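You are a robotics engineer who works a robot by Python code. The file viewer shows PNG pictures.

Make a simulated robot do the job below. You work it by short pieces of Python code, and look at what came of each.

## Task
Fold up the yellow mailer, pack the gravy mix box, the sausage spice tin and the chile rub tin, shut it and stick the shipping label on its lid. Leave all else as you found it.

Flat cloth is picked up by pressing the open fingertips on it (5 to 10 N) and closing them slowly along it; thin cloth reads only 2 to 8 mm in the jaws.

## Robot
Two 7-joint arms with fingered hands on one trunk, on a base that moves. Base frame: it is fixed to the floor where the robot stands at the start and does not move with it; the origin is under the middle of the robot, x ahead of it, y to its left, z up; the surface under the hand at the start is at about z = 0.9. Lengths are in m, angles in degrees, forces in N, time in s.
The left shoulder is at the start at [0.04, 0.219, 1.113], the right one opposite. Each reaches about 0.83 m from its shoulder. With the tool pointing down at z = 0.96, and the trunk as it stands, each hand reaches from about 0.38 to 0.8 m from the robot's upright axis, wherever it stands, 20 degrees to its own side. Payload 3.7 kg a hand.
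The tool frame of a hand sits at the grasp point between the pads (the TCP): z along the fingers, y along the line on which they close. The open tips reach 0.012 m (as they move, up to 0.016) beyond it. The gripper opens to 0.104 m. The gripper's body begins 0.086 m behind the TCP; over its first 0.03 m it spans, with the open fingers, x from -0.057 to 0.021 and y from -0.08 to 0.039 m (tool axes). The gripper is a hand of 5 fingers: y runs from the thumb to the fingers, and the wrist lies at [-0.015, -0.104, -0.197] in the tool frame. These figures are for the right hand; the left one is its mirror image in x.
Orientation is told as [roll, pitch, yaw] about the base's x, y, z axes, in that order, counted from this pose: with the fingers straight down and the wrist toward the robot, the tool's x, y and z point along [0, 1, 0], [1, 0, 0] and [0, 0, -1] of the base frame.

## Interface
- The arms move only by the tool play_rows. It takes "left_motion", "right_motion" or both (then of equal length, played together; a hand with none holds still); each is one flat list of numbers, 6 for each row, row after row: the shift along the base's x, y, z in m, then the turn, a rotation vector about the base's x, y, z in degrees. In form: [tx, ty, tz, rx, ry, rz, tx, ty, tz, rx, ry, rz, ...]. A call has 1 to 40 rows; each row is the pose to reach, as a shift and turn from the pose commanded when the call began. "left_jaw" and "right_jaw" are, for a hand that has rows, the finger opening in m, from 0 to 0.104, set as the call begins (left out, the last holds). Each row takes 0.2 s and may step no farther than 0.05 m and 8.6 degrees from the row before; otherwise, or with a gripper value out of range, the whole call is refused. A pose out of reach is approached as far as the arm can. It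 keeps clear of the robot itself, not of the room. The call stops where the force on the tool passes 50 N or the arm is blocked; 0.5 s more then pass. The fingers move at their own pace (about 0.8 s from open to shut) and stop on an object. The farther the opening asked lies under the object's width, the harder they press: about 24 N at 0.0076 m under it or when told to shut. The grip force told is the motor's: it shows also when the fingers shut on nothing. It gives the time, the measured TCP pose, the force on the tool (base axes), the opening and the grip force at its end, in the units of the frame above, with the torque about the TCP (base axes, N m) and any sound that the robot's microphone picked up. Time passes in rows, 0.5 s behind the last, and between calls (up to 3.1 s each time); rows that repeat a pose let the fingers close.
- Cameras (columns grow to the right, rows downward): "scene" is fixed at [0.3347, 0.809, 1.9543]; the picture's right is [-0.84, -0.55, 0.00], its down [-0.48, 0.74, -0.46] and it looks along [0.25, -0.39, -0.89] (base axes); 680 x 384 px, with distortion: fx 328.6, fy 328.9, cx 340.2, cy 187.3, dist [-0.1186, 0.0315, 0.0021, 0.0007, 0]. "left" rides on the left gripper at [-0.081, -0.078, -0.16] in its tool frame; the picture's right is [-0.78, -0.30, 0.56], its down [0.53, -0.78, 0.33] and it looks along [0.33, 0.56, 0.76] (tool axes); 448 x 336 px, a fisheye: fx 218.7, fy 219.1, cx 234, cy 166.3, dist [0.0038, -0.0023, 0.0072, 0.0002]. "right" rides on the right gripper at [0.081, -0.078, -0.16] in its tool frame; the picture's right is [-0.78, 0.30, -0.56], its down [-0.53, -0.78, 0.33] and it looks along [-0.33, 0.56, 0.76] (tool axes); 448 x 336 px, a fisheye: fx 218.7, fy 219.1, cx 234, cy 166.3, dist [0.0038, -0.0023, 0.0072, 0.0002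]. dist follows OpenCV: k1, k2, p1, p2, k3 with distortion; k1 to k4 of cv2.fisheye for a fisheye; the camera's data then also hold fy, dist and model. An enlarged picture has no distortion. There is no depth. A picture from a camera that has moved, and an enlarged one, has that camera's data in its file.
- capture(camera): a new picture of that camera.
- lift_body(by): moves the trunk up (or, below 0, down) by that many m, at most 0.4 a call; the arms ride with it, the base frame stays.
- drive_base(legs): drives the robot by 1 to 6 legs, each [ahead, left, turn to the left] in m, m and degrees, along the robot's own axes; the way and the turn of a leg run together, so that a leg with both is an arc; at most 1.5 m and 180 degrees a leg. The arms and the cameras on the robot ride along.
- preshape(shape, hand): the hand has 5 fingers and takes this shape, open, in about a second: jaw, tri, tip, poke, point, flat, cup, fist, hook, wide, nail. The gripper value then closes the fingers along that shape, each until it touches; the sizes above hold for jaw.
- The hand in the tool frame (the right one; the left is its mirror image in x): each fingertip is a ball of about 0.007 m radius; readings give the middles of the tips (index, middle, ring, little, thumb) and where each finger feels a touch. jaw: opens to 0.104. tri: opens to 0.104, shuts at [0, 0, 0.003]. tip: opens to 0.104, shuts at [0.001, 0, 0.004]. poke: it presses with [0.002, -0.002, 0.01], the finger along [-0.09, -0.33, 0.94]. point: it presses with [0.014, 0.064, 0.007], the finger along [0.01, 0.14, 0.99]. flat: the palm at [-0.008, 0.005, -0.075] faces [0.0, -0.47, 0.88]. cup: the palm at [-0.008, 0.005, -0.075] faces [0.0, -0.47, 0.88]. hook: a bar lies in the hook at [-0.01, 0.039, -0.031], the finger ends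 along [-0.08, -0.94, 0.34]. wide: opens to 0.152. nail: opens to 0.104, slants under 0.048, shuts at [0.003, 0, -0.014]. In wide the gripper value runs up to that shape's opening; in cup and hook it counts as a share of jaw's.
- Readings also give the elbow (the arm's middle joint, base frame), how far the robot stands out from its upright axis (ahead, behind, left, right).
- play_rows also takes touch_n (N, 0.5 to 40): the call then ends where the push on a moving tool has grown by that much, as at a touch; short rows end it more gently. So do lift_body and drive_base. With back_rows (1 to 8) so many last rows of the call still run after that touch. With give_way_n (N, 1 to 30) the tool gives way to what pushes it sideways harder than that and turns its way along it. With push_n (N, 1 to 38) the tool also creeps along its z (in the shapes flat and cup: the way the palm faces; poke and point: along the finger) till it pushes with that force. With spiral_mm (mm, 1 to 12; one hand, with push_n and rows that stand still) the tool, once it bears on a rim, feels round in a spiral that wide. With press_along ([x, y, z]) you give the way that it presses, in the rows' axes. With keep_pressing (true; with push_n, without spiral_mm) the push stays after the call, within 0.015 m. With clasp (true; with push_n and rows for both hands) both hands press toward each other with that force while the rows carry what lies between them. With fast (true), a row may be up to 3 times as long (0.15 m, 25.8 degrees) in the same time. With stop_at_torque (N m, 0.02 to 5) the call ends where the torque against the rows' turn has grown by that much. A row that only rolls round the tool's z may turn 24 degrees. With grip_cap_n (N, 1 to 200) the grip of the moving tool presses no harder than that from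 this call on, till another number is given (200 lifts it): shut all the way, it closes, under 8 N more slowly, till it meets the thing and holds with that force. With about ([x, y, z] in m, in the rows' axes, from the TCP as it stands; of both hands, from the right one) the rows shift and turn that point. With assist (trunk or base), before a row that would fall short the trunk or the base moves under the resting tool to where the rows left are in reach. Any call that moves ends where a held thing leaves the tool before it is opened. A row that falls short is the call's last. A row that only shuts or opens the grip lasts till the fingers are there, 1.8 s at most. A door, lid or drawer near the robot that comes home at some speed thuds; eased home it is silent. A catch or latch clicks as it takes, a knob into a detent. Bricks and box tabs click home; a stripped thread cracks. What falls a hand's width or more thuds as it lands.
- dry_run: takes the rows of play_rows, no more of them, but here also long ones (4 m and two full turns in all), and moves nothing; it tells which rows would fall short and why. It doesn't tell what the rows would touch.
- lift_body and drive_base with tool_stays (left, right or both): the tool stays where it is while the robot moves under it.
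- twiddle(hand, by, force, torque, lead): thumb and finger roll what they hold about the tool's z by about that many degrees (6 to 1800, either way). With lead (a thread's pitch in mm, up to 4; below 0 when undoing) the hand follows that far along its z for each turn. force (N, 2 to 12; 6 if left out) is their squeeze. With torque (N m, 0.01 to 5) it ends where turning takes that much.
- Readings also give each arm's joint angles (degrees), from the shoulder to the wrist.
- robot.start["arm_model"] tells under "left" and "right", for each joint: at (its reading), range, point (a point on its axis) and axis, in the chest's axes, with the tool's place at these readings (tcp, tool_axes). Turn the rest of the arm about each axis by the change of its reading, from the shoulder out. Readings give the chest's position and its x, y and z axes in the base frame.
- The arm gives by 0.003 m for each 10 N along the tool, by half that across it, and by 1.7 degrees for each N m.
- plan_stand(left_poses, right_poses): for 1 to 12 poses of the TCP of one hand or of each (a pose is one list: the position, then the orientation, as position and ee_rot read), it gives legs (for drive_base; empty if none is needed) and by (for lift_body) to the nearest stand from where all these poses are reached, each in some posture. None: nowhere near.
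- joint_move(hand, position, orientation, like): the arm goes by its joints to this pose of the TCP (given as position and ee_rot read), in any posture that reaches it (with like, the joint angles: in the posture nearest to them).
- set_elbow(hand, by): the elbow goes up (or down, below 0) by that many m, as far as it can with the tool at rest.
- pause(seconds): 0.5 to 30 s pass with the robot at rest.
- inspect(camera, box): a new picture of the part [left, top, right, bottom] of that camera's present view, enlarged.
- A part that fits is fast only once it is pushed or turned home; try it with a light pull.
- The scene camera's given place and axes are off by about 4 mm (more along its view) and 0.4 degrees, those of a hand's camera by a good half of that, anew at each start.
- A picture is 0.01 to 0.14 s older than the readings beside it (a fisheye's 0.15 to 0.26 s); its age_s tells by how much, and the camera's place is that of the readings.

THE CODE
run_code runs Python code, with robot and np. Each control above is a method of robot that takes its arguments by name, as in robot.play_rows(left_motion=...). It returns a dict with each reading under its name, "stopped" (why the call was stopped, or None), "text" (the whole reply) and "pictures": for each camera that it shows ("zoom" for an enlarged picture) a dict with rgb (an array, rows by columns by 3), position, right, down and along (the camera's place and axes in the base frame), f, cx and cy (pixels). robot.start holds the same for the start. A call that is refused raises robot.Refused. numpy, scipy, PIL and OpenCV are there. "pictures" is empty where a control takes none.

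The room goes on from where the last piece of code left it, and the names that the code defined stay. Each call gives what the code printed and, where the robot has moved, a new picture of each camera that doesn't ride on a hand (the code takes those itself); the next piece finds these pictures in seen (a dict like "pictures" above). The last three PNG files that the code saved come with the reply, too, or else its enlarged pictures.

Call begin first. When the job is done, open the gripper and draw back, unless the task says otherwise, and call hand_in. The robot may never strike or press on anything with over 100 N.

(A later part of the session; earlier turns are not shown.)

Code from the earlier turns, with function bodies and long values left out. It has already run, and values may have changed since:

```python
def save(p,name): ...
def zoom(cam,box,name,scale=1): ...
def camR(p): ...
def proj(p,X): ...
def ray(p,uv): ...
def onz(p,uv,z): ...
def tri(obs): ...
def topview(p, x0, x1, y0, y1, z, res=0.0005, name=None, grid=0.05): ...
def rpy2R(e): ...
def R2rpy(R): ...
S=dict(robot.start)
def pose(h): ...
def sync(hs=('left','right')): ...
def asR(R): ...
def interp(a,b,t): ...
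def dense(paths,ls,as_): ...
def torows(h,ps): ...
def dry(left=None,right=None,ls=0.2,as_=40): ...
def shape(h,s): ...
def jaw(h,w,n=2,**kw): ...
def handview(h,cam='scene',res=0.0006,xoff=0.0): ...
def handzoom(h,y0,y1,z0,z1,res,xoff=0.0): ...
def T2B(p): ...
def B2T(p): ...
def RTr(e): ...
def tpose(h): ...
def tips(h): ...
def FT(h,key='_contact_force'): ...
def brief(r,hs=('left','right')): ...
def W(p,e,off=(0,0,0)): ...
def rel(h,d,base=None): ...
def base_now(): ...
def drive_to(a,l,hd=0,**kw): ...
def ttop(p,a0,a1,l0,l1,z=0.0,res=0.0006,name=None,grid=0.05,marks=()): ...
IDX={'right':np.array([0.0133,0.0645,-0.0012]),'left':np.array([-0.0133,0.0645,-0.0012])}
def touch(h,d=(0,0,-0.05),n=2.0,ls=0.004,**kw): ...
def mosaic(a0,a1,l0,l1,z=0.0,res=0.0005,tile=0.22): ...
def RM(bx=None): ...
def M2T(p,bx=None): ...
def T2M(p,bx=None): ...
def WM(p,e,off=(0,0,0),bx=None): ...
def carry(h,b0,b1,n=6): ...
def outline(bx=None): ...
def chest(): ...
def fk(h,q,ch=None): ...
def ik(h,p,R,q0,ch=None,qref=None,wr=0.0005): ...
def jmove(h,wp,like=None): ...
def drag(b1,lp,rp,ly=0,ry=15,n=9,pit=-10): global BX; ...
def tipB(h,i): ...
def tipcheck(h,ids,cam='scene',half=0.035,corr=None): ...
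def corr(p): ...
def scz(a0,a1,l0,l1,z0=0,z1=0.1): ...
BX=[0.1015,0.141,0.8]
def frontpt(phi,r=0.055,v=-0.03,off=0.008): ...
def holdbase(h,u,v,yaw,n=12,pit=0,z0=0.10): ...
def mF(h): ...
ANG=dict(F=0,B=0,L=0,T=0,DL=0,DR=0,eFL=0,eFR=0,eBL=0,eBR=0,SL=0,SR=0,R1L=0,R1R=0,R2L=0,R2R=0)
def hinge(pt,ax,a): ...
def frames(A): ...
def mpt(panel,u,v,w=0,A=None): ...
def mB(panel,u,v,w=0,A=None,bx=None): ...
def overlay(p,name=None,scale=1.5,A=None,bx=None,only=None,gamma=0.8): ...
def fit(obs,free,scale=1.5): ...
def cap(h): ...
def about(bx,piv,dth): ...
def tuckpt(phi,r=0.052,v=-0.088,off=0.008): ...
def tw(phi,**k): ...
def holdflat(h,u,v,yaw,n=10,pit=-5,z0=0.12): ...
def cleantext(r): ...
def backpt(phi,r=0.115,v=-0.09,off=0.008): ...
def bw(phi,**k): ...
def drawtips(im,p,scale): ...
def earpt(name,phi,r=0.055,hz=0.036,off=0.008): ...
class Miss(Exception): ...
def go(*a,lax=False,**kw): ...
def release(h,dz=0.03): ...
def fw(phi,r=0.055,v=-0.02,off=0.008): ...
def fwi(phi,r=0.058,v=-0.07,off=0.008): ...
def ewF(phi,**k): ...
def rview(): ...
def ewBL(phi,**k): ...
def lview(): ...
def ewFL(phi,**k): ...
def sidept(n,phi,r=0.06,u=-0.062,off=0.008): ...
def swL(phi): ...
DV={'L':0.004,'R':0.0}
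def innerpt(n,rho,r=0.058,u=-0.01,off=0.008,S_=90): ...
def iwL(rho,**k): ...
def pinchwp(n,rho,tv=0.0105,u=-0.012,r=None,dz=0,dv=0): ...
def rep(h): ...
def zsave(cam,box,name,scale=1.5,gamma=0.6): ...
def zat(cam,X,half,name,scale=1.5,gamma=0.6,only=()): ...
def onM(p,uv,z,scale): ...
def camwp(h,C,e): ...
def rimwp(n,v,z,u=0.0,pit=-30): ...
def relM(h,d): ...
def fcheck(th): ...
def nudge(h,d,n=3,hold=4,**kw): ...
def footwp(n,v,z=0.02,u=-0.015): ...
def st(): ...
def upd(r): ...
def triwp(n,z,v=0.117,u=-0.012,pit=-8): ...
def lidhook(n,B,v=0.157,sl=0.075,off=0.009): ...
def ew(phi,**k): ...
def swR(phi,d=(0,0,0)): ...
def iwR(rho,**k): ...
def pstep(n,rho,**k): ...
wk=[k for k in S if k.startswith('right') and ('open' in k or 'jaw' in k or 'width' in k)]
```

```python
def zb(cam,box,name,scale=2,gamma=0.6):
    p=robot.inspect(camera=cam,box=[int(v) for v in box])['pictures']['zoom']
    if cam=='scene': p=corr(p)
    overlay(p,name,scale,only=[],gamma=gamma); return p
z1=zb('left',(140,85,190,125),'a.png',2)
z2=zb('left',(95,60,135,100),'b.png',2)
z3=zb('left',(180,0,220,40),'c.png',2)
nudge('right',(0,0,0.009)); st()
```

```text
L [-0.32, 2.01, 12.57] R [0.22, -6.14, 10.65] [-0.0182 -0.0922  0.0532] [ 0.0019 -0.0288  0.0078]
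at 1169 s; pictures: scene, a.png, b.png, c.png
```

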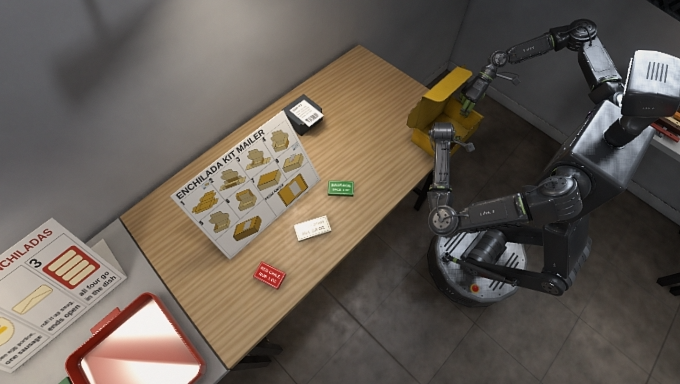

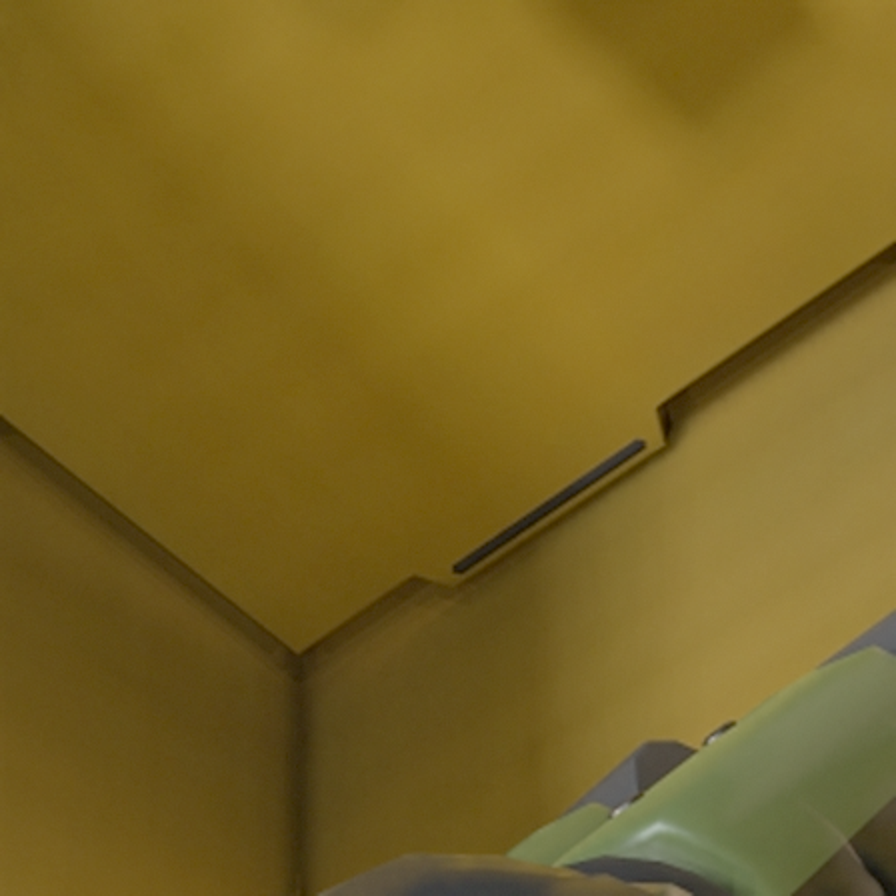

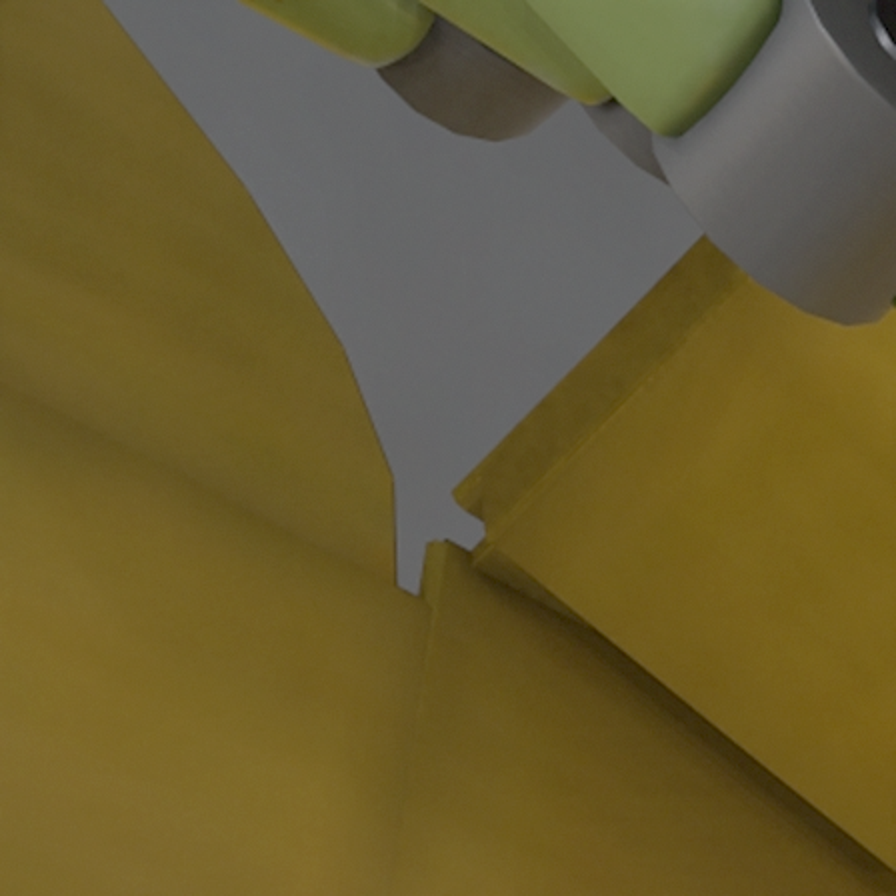

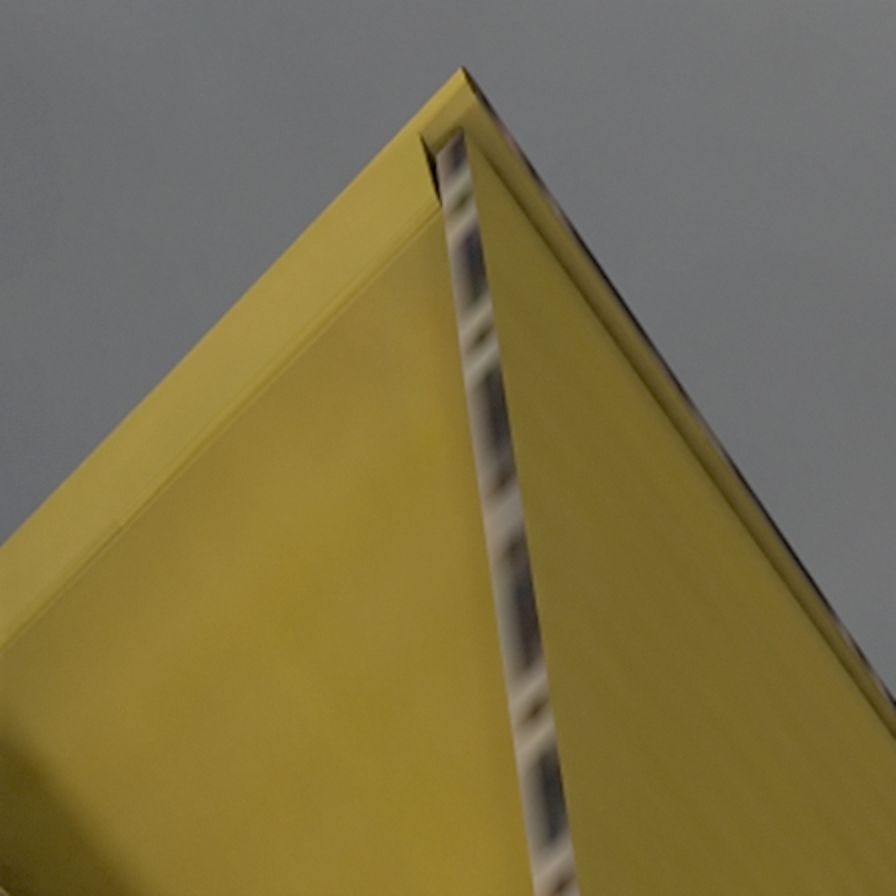

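```python
BX0=list(BX); ANG0=dict(ANG)
ANG.update(SR=90,R1R=90,R2R=70)
obs=[(z2,'SR',0.078,-0.1973,(452,493)),(z2,'R1R',0.074,-0.2043,(478,560)),(z2,'B',0.154,-0.1175,(435,542)),(z1,'R2R',0.071,-0.2783,(300,655)),
(z3,'SR',-0.078,-0.1973,(463,70)),(z3,'R1R',-0.074,-0.2043,(441,210)),(z3,'F',-0.1535,-0.1175,(452,140))]
fit(obs,['a','l','F','B','SR','R1R','R2R'],scale=2)
print(mpt('R2R',0.04,-0.2783),mpt('R2R',0.04,-0.2821),mpt('R1R',0,-0.2043))
BX[:]=BX0; print(BX)
```

```text
{'a': 0.0541, 'l': 0.1487, 'F': 90.7126, 'B': 84.275, 'SR': 91.9053, 'R1R': 92.8268, 'R2R': 65.1147} res mm [2.9, 1.3, 2.6, -2.2, 1.4, 1.0, -0.7, -0.3, -0.4, 2.7, -1.1, -0.1, -0.5, -0.5]
[ 0.04       -0.08475175  0.00861036] [ 0.04       -0.08344253  0.00504302] [ 0.         -0.11024714  0.07807968]
[0.052808825831173196, 0.14577375646882573, 0.32727192657200865]
at 1169 s; pictures: none, as the robot has not moved
```

```python
nudge('right',(0,0,0.007)); st()
jaw('right',0.05,n=4,lax=True,quiet=True); sync(['right'])
go(right=[triwp('R',0.075,v=0.115),triwp('R',0.14,v=0.117)],ls=0.01,quiet=True)
shape('right','jaw'); jaw('right',0.057,n=3,quiet=True)
pl=cap('left'); overlay(pl,'b.png',2,only=[])
z2=zb('left',(95,60,135,100),'a.png',2)
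ps=zat('scene',T2B(M2T([-0.0,-0.12,0.04])),35,'c.png',1.5,only=[],gamma=0.6)
```

```text
L [-0.99, 0.64, 11.61] R [1.62, -3.28, 0.01] [-0.0186 -0.0922  0.0554] [ 0.0027 -0.0291  0.0081]
at 1178 s; pictures: scene, b.png, a.png, c.png
```

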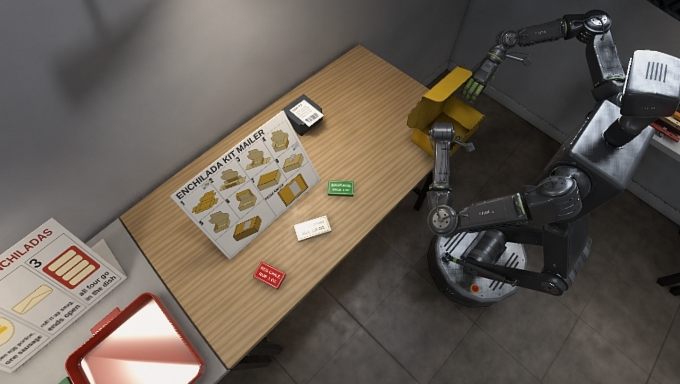

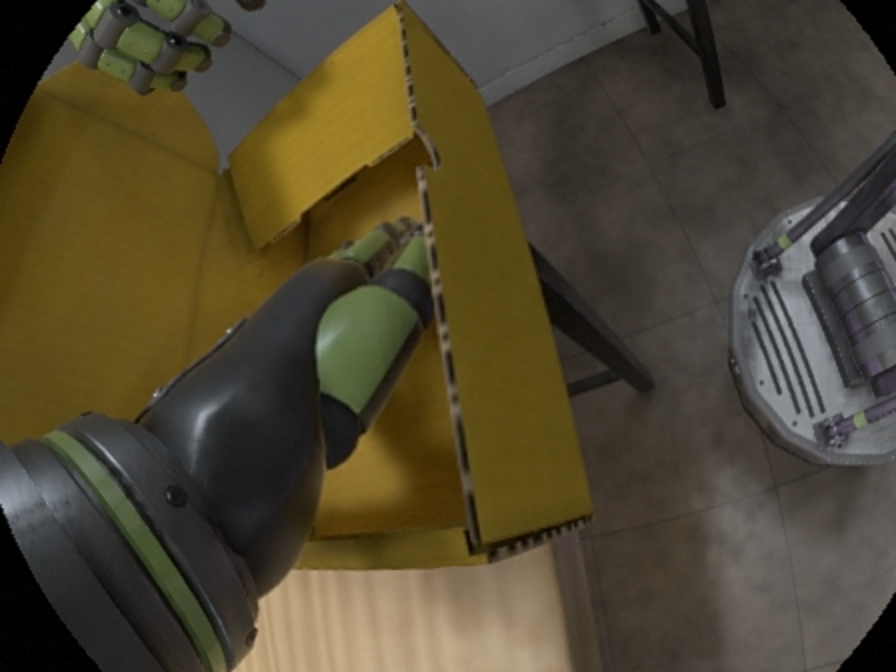

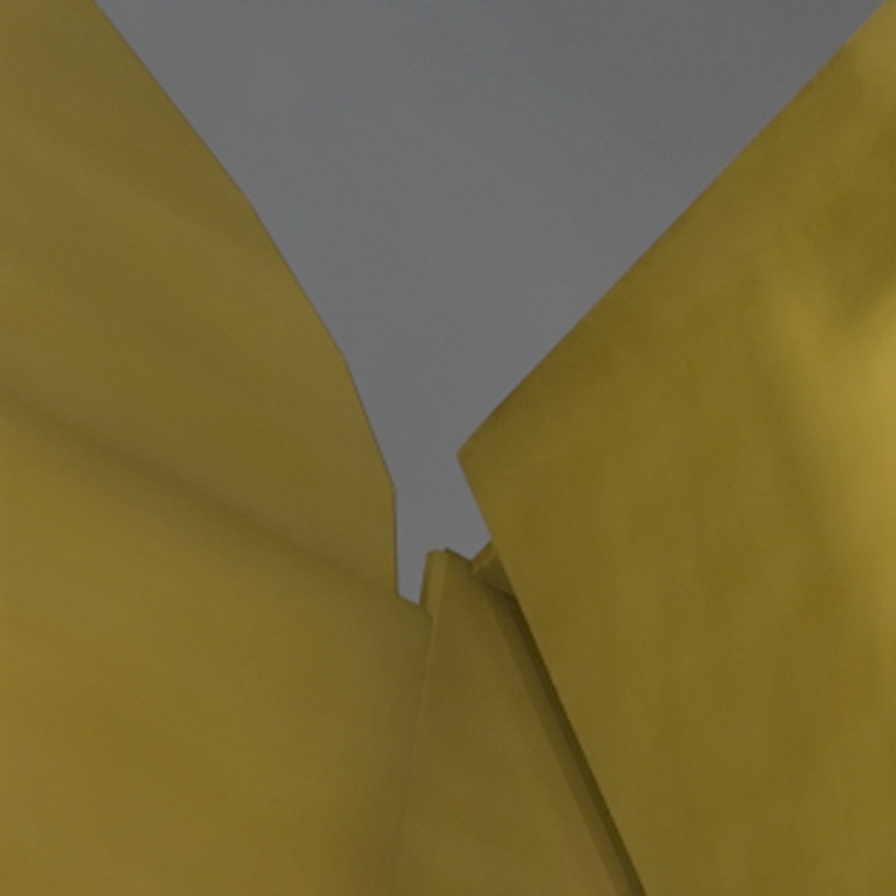

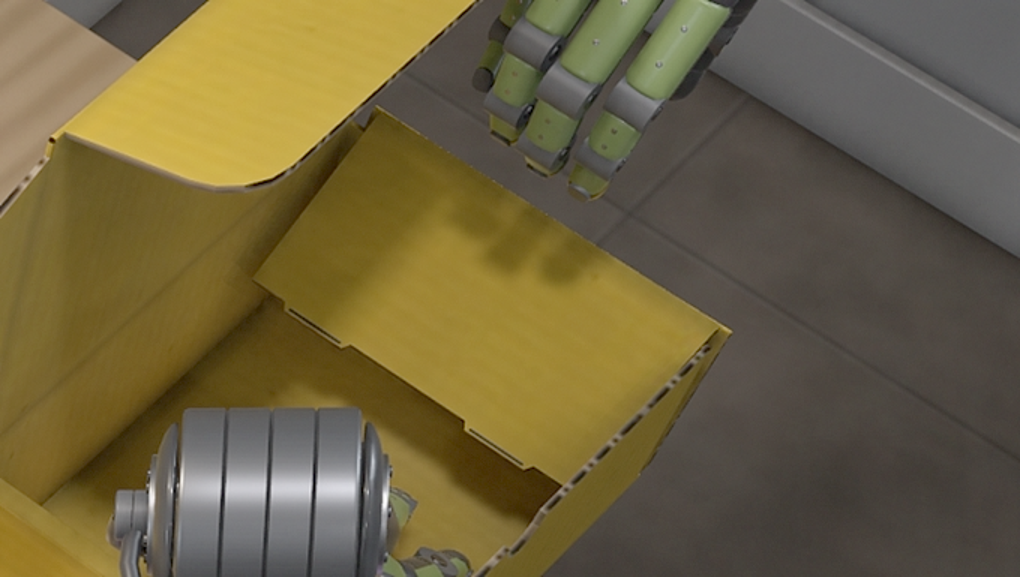

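```python
DV['R']=-0.004
go(right=[pinchwp('R',118,dz=0.05,dv=0.014)[0],pinchwp('R',118,dz=0.005,dv=0.012)[0],pinchwp('R',118)[0]],right_jaw=0.057,grip_cap_n=24,ls=0.008,quiet=True); st()
for rho in (128,137,147):
    pstep('R',rho)
def lowwp(v,z,pit=0,u=-0.012): return WM([u,v,z],[0,pit,88],(0,0,0.0035))
r=go(right=[lowwp(-0.101,0.021,0)],right_jaw=0.036,ls=0.003,hold=3,lax=True); st()
print(T2M(tips('right')).round(4))
pz=zat('left',T2B(M2T([0.03,-0.11,0.03])),70,'a.png',2,only=[])
```

```text
L [-0.39, 0.27, 12.09] R [-0.03, -0.17, -0.21] [-0.0153 -0.0561  0.0613] [ 0.0028 -0.0291  0.0083]
128 w 0.0521  right p [0.0422, 0.0536, 0.0527] r [-0.1, -3.9, 88.4] F [0.1, -1.4, 1.0] idx [0.0375, 0.0829, 0.0512] w 0.0447 g 0.8
L [-0.35, 1.69, 12.84] R [0.07, -2.1, 1.6] [-0.0157 -0.0628  0.0512] [ 0.0035 -0.0288  0.0068]
137 w 0.0465  right p [0.0419, 0.0499, 0.0483] r [0.0, -0.9, 88.3] F [0.2, 0.0, 0.6] idx [0.0362, 0.0808, 0.0438] w 0.0473 g 0.0
L [-0.35, 0.65, 11.97] R [0.02, 0.46, 0.34] [-0.017  -0.0649  0.0438] [ 0.0018 -0.0293  0.008 ]
147 w 0.0393  right p [0.0423, 0.0464, 0.0432] r [0.0, 0.2, 88.3] F [-0.3, 0.1, 0.9] idx [0.0381, 0.0706, 0.0397] w 0.0347 g 1.1
L [-0.15, 1.57, 12.48] R [-0.33, -1.09, 1.36] [-0.0151 -0.0751  0.0397] [ 0.0013 -0.0279  0.0075]
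    left_touch: [-, [0.0108, 0.1055, -0.0157], -, -, -] | right_touch: [-, [-0.0109, 0.0199, 0.0061], -, -, -]
right p [0.0431, 0.0457, 0.0245] r [0.1, 0.2, 88.3] F [-0.5, 0.2, 1.2] idx [0.0378, 0.072, 0.0206] w 0.0361 g 0.0
L [0.16, 0.81, 12.01] R [-0.02, 0.22, 0.84] [-0.0154 -0.0737  0.0206] [ 0.002  -0.0295  0.008 ]
[[-0.0154 -0.0737  0.0206]
 [ 0.0022 -0.0754  0.0203]
 [ 0.019  -0.0746  0.0246]
 [ 0.0331 -0.0744  0.0357]
 [-0.0109 -0.1243  0.0213]]
at 1188 s; pictures: scene, a.png
```

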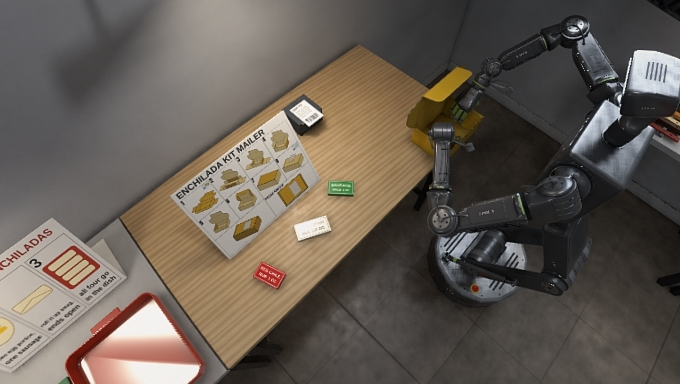

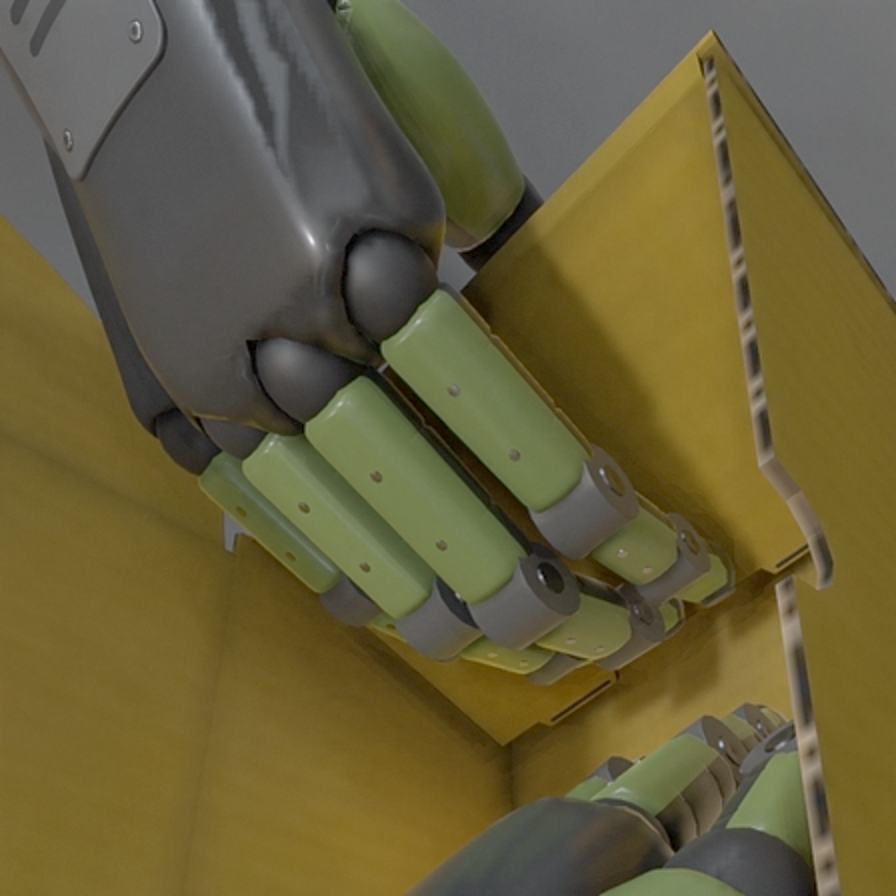

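```python
r=go(right=[lowwp(-0.105,0.020,0)],right_jaw=0.027,ls=0.002,hold=4,lax=True); st()
r=jaw('right',0.0,n=8,lax=True); st()
print(T2M(tips('right')).round(4))
pz=zat('left',T2B(M2T([0.03,-0.11,0.03])),70,'a.png',2,only=[])
```

```text
left_touch: [-, [0.0111, 0.1066, -0.0148], -, -, -] | right_touch: [[0.0064, 0.0166, 0.0064], [-0.0107, 0.0161, 0.0051], -, -, -]
right p [0.0417, 0.042, 0.0235] r [0.1, 0.2, 88.3] F [0.2, 1.2, 0.8] idx [0.0363, 0.0632, 0.0193] w 0.0252 g 0.1
STOPPED: stopped in row 7 (right hand): the held thing left the tool; the commanded pose is now the measured one
L [-0.61, 1.07, 11.58] R [0.82, 1.31, 0.71] [-0.017  -0.0825  0.0193] [ 0.002  -0.0289  0.0079]
    left_touch: [-, [0.0109, 0.1053, -0.0139], -, -, -] | right_touch: [[0.0049, 0.0099, 0.0033], [-0.0109, 0.0096, 0.0028], [-0.0267, 0.0102, -0.0003], -, [0.0011, -0.0079, 0.0026]]
right p [0.0435, 0.0386, 0.0225] r [0.1, 0.3, 88.4] F [1.1, -6.1, 0.0] idx [0.0378, 0.0523, 0.0196] w 0.0176 g 24.0
L [-0.18, 1.37, 12.39] R [0.26, -2.97, 0.2] [-0.0155 -0.0934  0.0196] [ 0.0039 -0.0279  0.0074]
[[-0.0155 -0.0934  0.0196]
 [ 0.0014 -0.0921  0.0198]
 [ 0.0174 -0.0927  0.0223]
 [ 0.0328 -0.093   0.0356]
 [-0.0105 -0.1196  0.0209]]
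at 1193 s; pictures: scene, a.png
```

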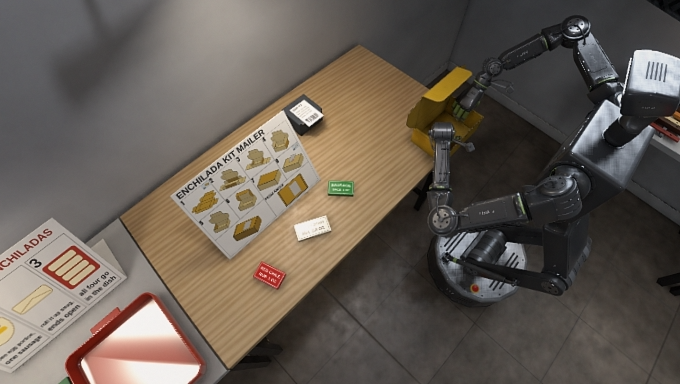

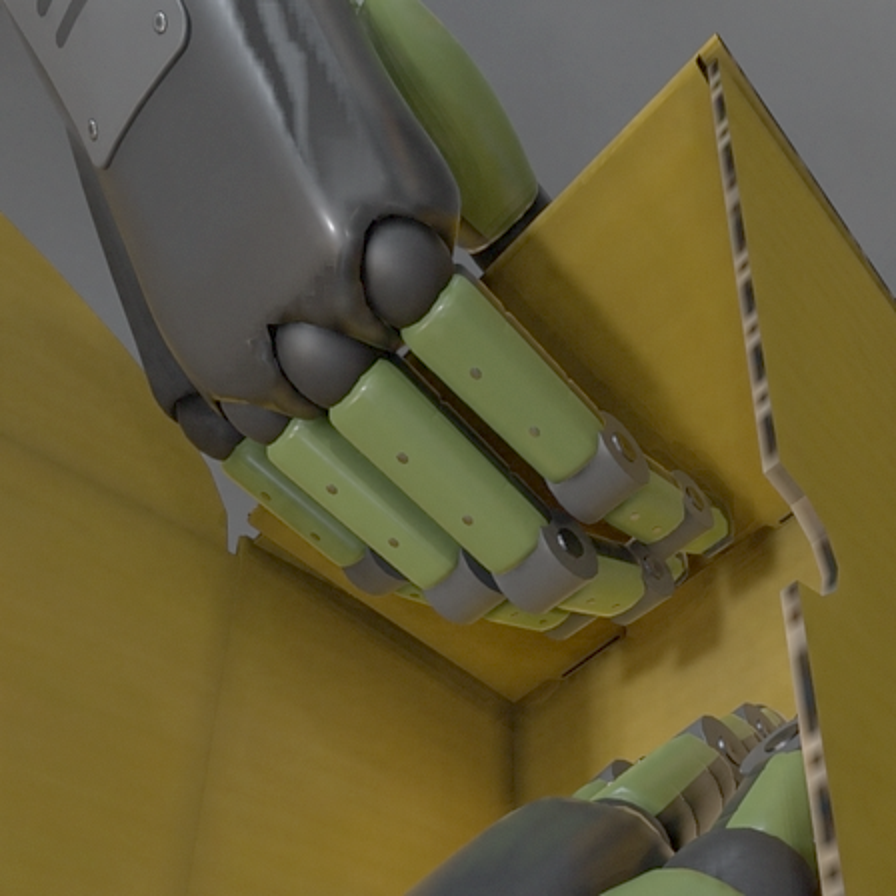

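```python
for i in range(5):
    r=nudge('right',(0,-0.0015,0),n=2,hold=6); print(i,S['right_gripper_width'],end=' '); st()
    if 'click' in r['text'] or np.linalg.norm(mF('right'))>11: break
print(T2M(tips('right')).round(4))
pz=zat('left',T2B(M2T([0.03,-0.11,0.03])),70,'a.png',2,only=[])
```

```text
0 0.0158 L [-0.39, 1.22, 11.44] R [0.09, -4.48, 0.09] [-0.0158 -0.0957  0.0185] [ 0.0039 -0.028   0.0066]
1 0.012 L [-0.65, 2.92, 12.35] R [-0.11, -5.71, 0.05] [-0.0158 -0.1     0.0175] [ 0.0028 -0.0283  0.0069]
2 0.0105 L [-0.3, 2.88, 11.65] R [-0.28, -3.57, -0.14] [-0.0169 -0.1008  0.0177] [ 0.002  -0.028   0.0077]
3 0.0103 L [-0.53, 2.76, 11.78] R [0.68, -2.52, 0.05] [-0.0168 -0.1006  0.0178] [ 0.0033 -0.0278  0.0072]
4 0.009 L [-0.1, 1.18, 11.52] R [-1.58, 1.44, -0.36] [-0.0164 -0.101   0.0195] [ 0.003  -0.0287  0.0077]
[[-0.0164 -0.101   0.0195]
 [ 0.0012 -0.1     0.0202]
 [ 0.0169 -0.0993  0.024 ]
 [ 0.0318 -0.0988  0.0357]
 [-0.0105 -0.1197  0.0203]]
at 1202 s; pictures: scene, a.png
```

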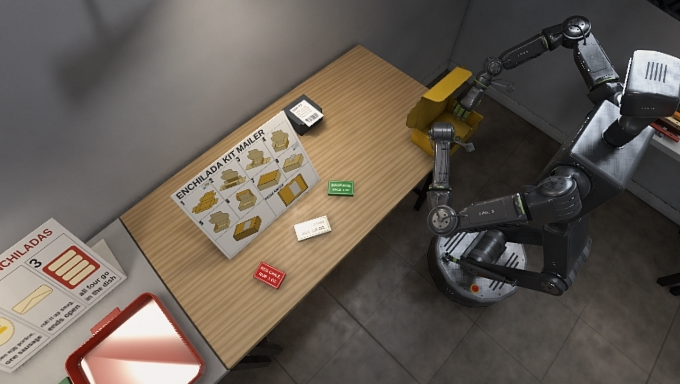

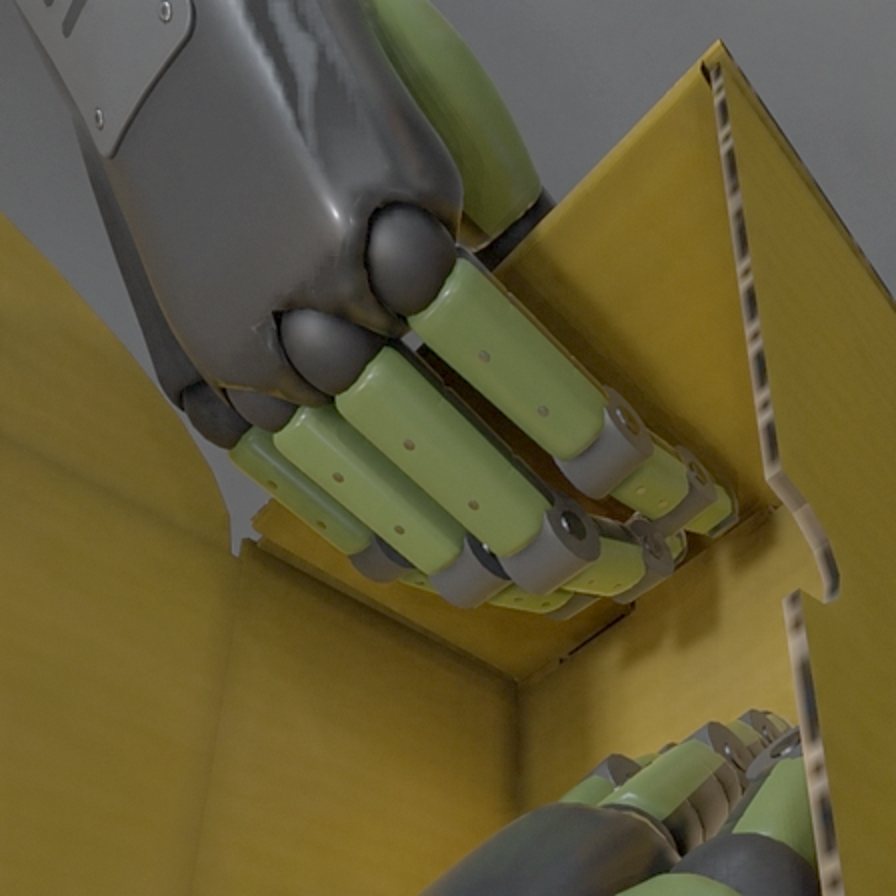

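```python
for i in range(7):
    r=nudge('right',(0,0,-0.0025)); print(i,S['right_gripper_width'],end=' '); st()
    if 'click' in r['text'] or r['stopped'] or np.linalg.norm(mF('right'))>25: break
print(T2M(tips('right')).round(4),S['right_touch'])
pz=zat('left',T2B(M2T([0.03,-0.11,0.03])),70,'a.png',2,only=[])
```

```text
0 0.0093 L [-0.23, 2.78, 12.91] R [-0.57, 0.32, 1.35] [-0.0161 -0.1014  0.0191] [ 0.0032 -0.0256  0.0071]
1 0.0096 L [0.08, 2.95, 9.36] R [-1.61, -1.73, 6.32] [-0.0174 -0.0999  0.0188] [ 0.0032 -0.0304  0.0079]
2 0.009 L [0.04, 2.92, 12.75] R [-1.35, -1.9, 11.58] [-0.0166 -0.1     0.0176] [ 0.0026 -0.0292  0.0075]
3 0.0101 L [0.63, 0.6, 12.88] R [-0.95, -0.53, 13.48] [-0.016  -0.1009  0.0181] [ 0.0037 -0.0278  0.0072]
  >> ['heard: click, click']
['heard: click, click'] None
4 0.0096 L [1.67, 0.27, 12.37] R [-2.21, -2.96, 17.62] [-0.0162 -0.1013  0.0172] [ 0.0033 -0.028   0.0071]
[[-0.0162 -0.1013  0.0172]
 [ 0.0009 -0.1007  0.0181]
 [ 0.0167 -0.1005  0.0217]
 [ 0.0316 -0.0998  0.0341]
 [-0.0112 -0.1194  0.0183]] [[0.0064, 0.0069, 0.0033], [-0.0102, 0.0071, 0.0019], [-0.0271, 0.0075, -0.0007], None, [-0.0001, -0.0022, 0.0019]]
at 1211 s; pictures: scene, a.png
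```

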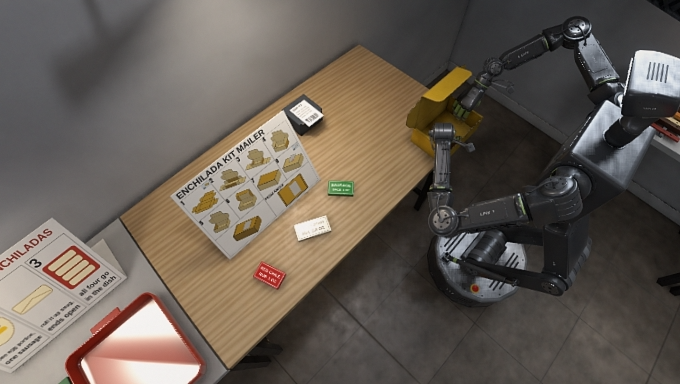

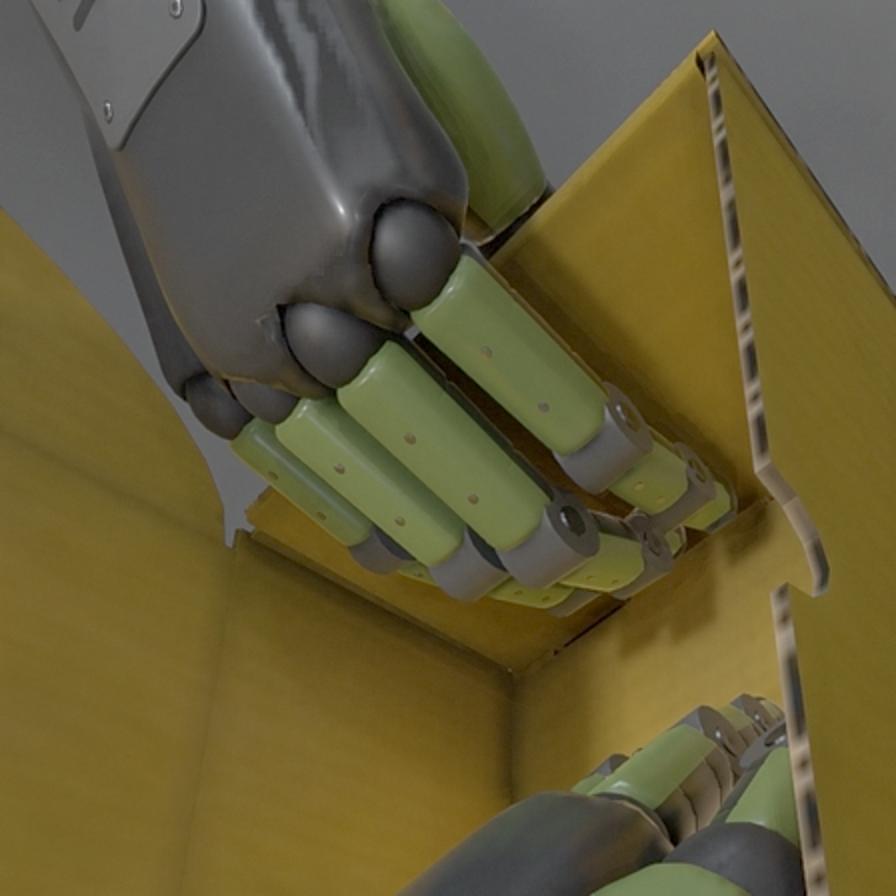

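```python
upd(robot.pause(seconds=10)); st()
nudge('right',(0,0,0.009)); st()
jaw('right',0.04,n=5,lax=True,quiet=True); sync(['right']); st()
go(right=[relM('right',(0,-0.003,0.05)),lowwp(-0.125,0.15,-10)],ls=0.012,quiet=True)
go(right=[lowwp(-0.24,0.18,-25,u=-0.06)],quiet=True)
pl=cap('left'); overlay(pl,'b.png',2,only=[])
z1=zb('left',(135,60,215,120),'a.png',2)
ps=zat('scene',T2B(M2T([-0.0,-0.12,0.04])),35,'c.png',1.5,only=[],gamma=0.6)
```

```text
L [1.36, 0.63, 12.36] R [-1.91, -3.83, 17.55] [-0.0162 -0.1013  0.0171] [ 0.003  -0.0291  0.0077]
L [0.5, 0.58, 12.45] R [0.38, -0.61, 2.74] [-0.0164 -0.1026  0.0164] [ 0.0038 -0.0278  0.0072]
  >> ['heard: click, click']
    left_touch: [-, [0.0112, 0.1072, -0.0151], -, -, -] | heard: click, click
L [0.28, 0.63, 12.28] R [0.22, -0.07, 0.6] [-0.0176 -0.0842  0.0159] [ 0.0038 -0.0288  0.007 ]
at 1229 s; pictures: scene, b.png, a.png, c.png
```

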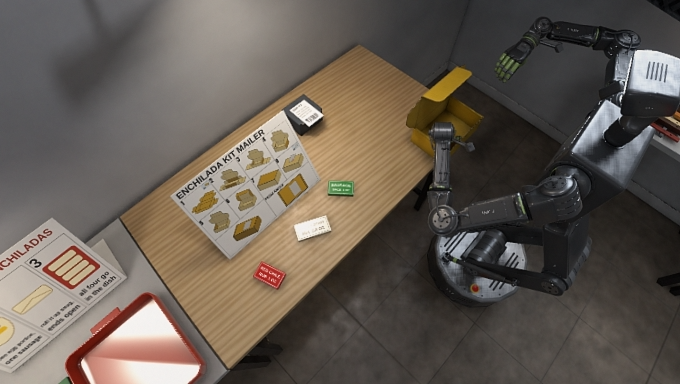

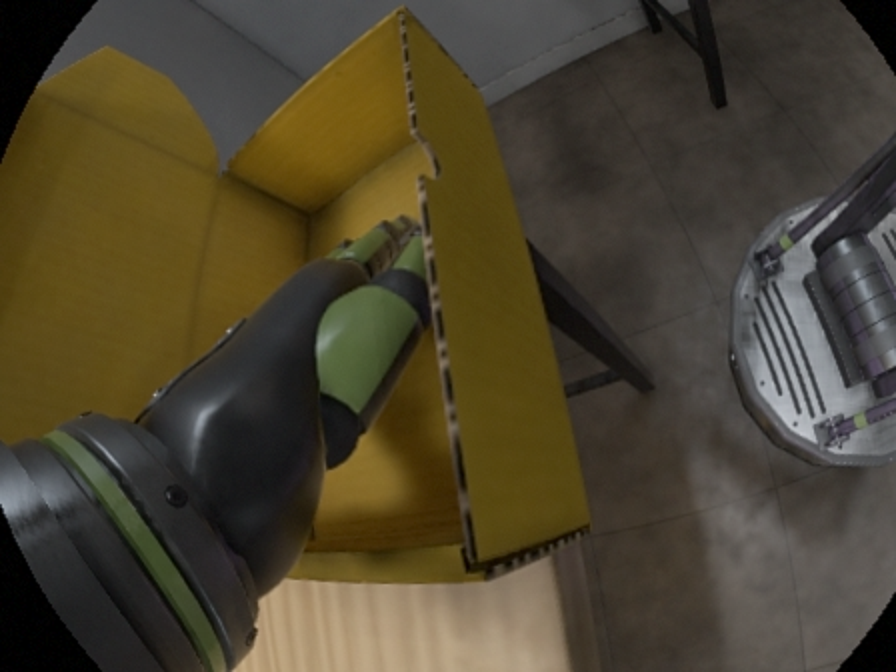

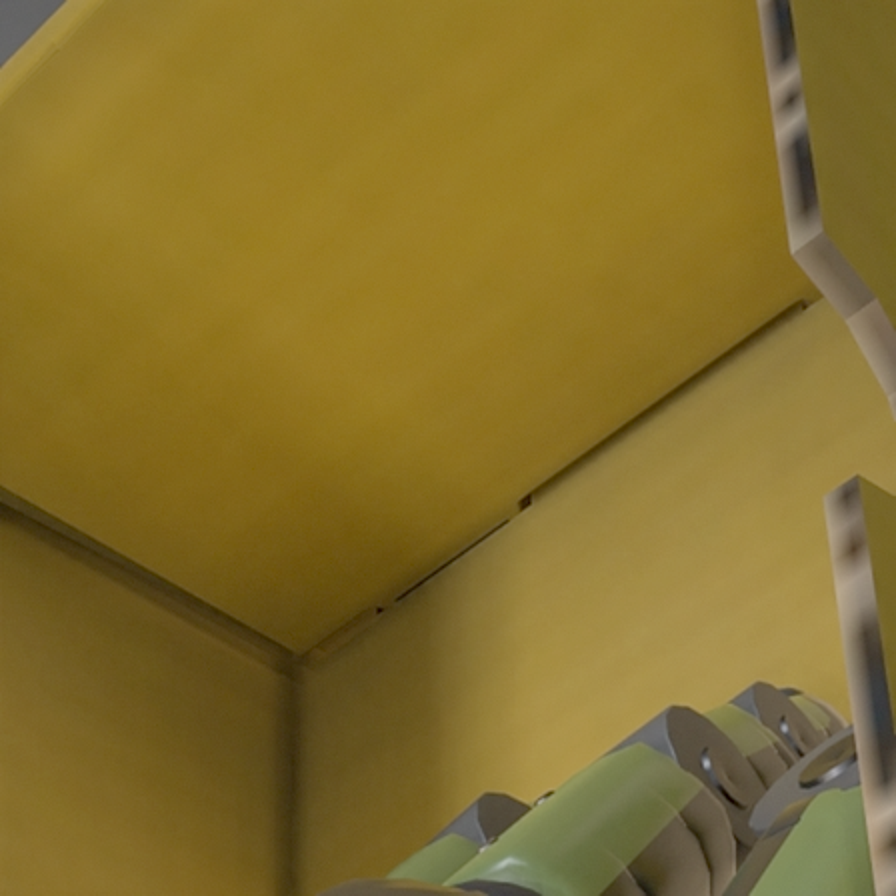

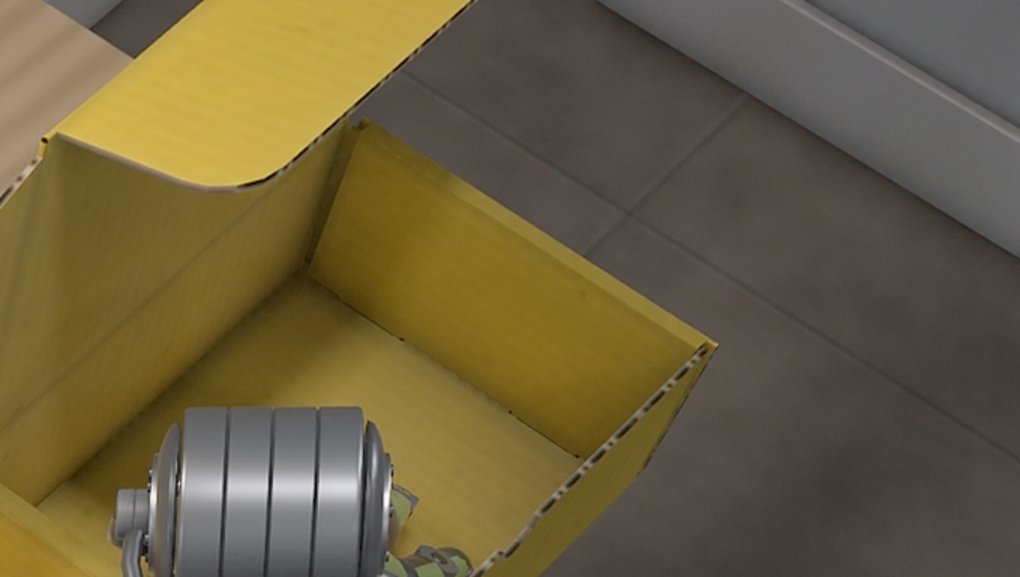

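```python
ANG.update(SR=90,R1R=90,R2R=90,F=91,B=84.5,eBR=90)
shape('right','point')
ps=zat('scene',T2B(M2T([0.03,-0.0,0.11])),60,'c.png',1.5,only=['F','B','L','T','DL','DR','SR','SL','R1R','R1L'],gamma=0.6)
pr=cap('right'); overlay(pr,'a.png',2,only=['F','B','L','T','DL','DR','SR','R1R'])
```

```text
at 1230 s; pictures: scene, c.png, a.png
```

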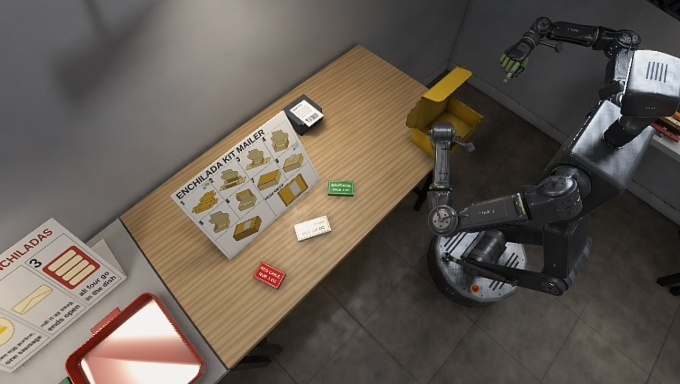

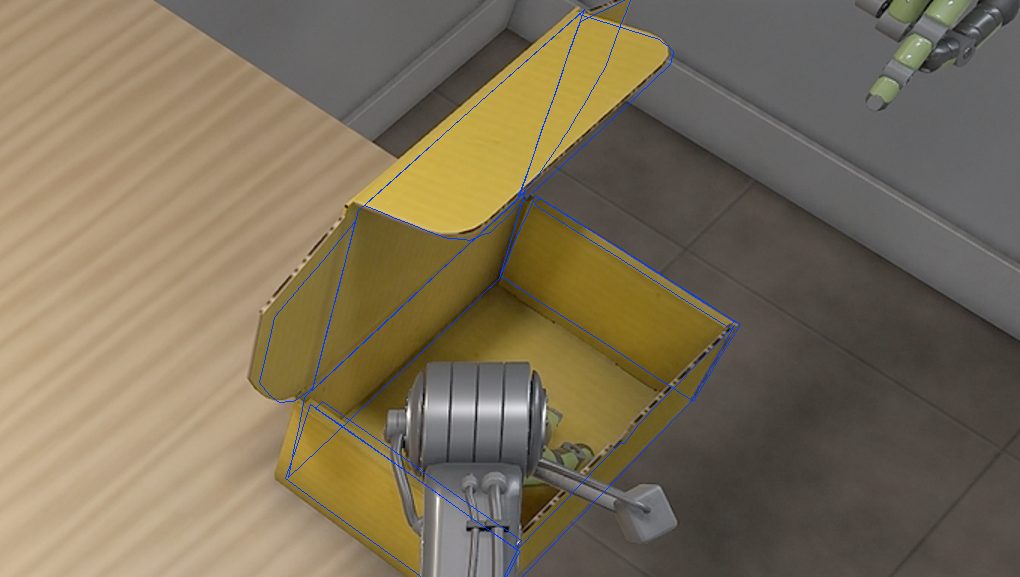

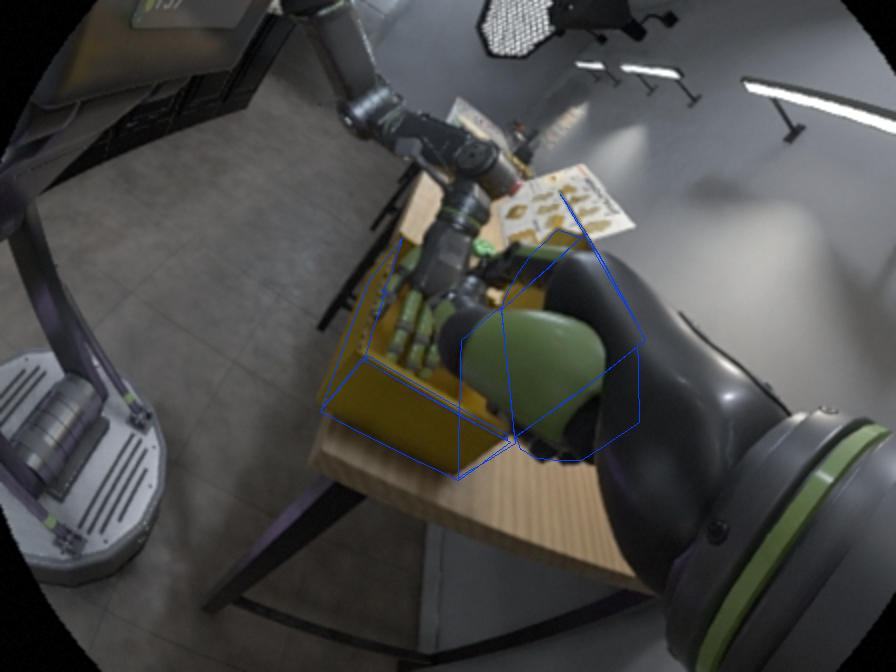

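```python
obs=[(ps,'SR',-0.078,-0.1973,(735,327)),(ps,'SR',0.078,-0.1973,(531,197)),(ps,'base',0.077,0.1198,(276,476)),(ps,'SL',0.078,0.1973,(295,402)),
(ps,'L',0.305,0.1098,(347,206)),(ps,'L',0.305,-0.1098,(579,8)),(ps,'DL',0.2735,0.1768,(262,312)),(ps,'DL',0.219,0.1768,(249,375)),(ps,'T',0.3745,0.087,(463,233)),(ps,'T',0.3745,-0.087,(668,57))]
fit(obs,['a','l','t','L','T'])
jaw('right',0.104,n=3,quiet=True); brief(S,['right']) if 0 else None
print((tips('right')-tips('right')[0]).round(3), S['right_gripper_width'])
def dpt(n,phi,d=0.05,sl=0.075,off=0.008,fwd=None):
    s=1 if n=='L' else -1
    fwd=np.interp(phi,[0,15,45,90,120],[0,0.006,0.014,0.006,0.002]) if fwd is None else fwd
    return mpt('D'+n,0.154+sl,s*(0.1098+d),-off,dict(ANG,**{'D'+n:phi}))+[-fwd,s*DV[n],0]
def dw(n,phi,**k):
    s=1 if n=='L' else -1
    return WM(dpt(n,phi,**k),[0,-35,-s*np.interp(phi,[0,60,120],[97,90,78])],IDX['left' if n=='L' else 'right'])
DV.update(L=0.002,R=-0.002)
for ph in (0,30,60,90,120): print(ph,dpt('R',ph).round(4))
dry(right=[dw('R',0,d=0.11,off=0.025),dw('R',0,off=0.025),dw('R',0),dw('R',30),dw('R',60),dw('R',90),dw('R',120)])
```

```text
{'a': 0.0569, 'l': 0.1502, 't': -1.0064, 'L': 2.0787, 'T': 78.0076} res mm [-1.5, 1.5, 0.2, -0.5, -0.0, -0.1, 2.7, -0.9, -1.4, -0.4, -0.4, 0.8, -1.8, -0.6, -2.0, 0.9, 7.9, -4.3, -3.5, 3.8]
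[[ 0.     0.     0.   ]
 [ 0.02  -0.089  0.023]
 [ 0.036 -0.094  0.026]
 [ 0.047 -0.097  0.029]
 [-0.004 -0.04   0.011]] 0.0
0 [ 0.0968 -0.1578  0.1522]
30 [ 0.0608 -0.1551  0.1538]
60 [ 0.0383 -0.1397  0.1551]
90 [ 0.0329 -0.1158  0.1557]
120 [ 0.0396 -0.0897  0.1555]
right hand would fall short: row 2, 3 (row 2: the arm is stretched; short by 0.022 m and 1.0 degrees; another posture of the arm reaches the last pose; with assist the robot looks for a place from which the rows are in reach)
right fingertips at the last pose, as now bent (base frame): [[0.433, -0.183, 1.053], [0.416, -0.275, 1.06], [0.429, -0.287, 1.063], [0.438, -0.294, 1.066], [0.413, -0.22, 1.057]]
at 1231 s; pictures: scene
```

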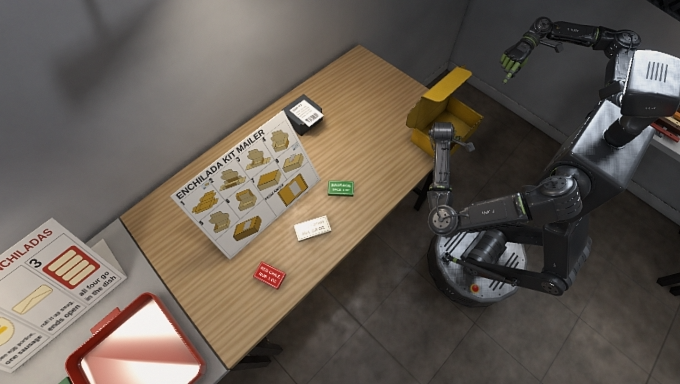

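```python
def dw(n,phi,**k):
    s=1 if n=='L' else -1
    return WM(dpt(n,phi,**k),[0,-33,-s*np.interp(phi,[0,30,60,120],[78,82,85,78])],IDX['left' if n=='L' else 'right'])
r=dry(right=[dw('R',0,d=0.11,off=0.02),dw('R',0,off=0.02),dw('R',0),dw('R',30),dw('R',60),dw('R',90),dw('R',120)])
if 'every row' in r['text']:
    go(right=[dw('R',0,d=0.11,off=0.02)],quiet=True)
    go(right=[dw('R',0,off=0.02)],ls=0.01,hold=2); st()
    pl=cap('left'); overlay(pl,'b.png',2,only=[])
    pr=cap('right'); overlay(pr,'a.png',2,only=[])
```

```text
every row is in reach
right fingertips at the last pose, as now bent (base frame): [[0.433, -0.183, 1.053], [0.416, -0.275, 1.063], [0.429, -0.286, 1.066], [0.439, -0.293, 1.069], [0.413, -0.22, 1.058]]
    left_touch: [-, [0.0109, 0.1058, -0.0163], -, -, -]
right p [0.1667, -0.0644, 0.1148] r [-0.1, -33.2, 76.8] F [0.3, 0.2, -0.6] idx [0.1654, -0.0099, 0.149] w 0.0 g 0.0
L [0.04, 0.45, 12.03] R [0.35, 0.04, -0.12] [ 0.1113 -0.1582  0.149 ] [ 0.0001 -0.0337  0.0086]
at 1235 s; pictures: scene, b.png, a.png
```

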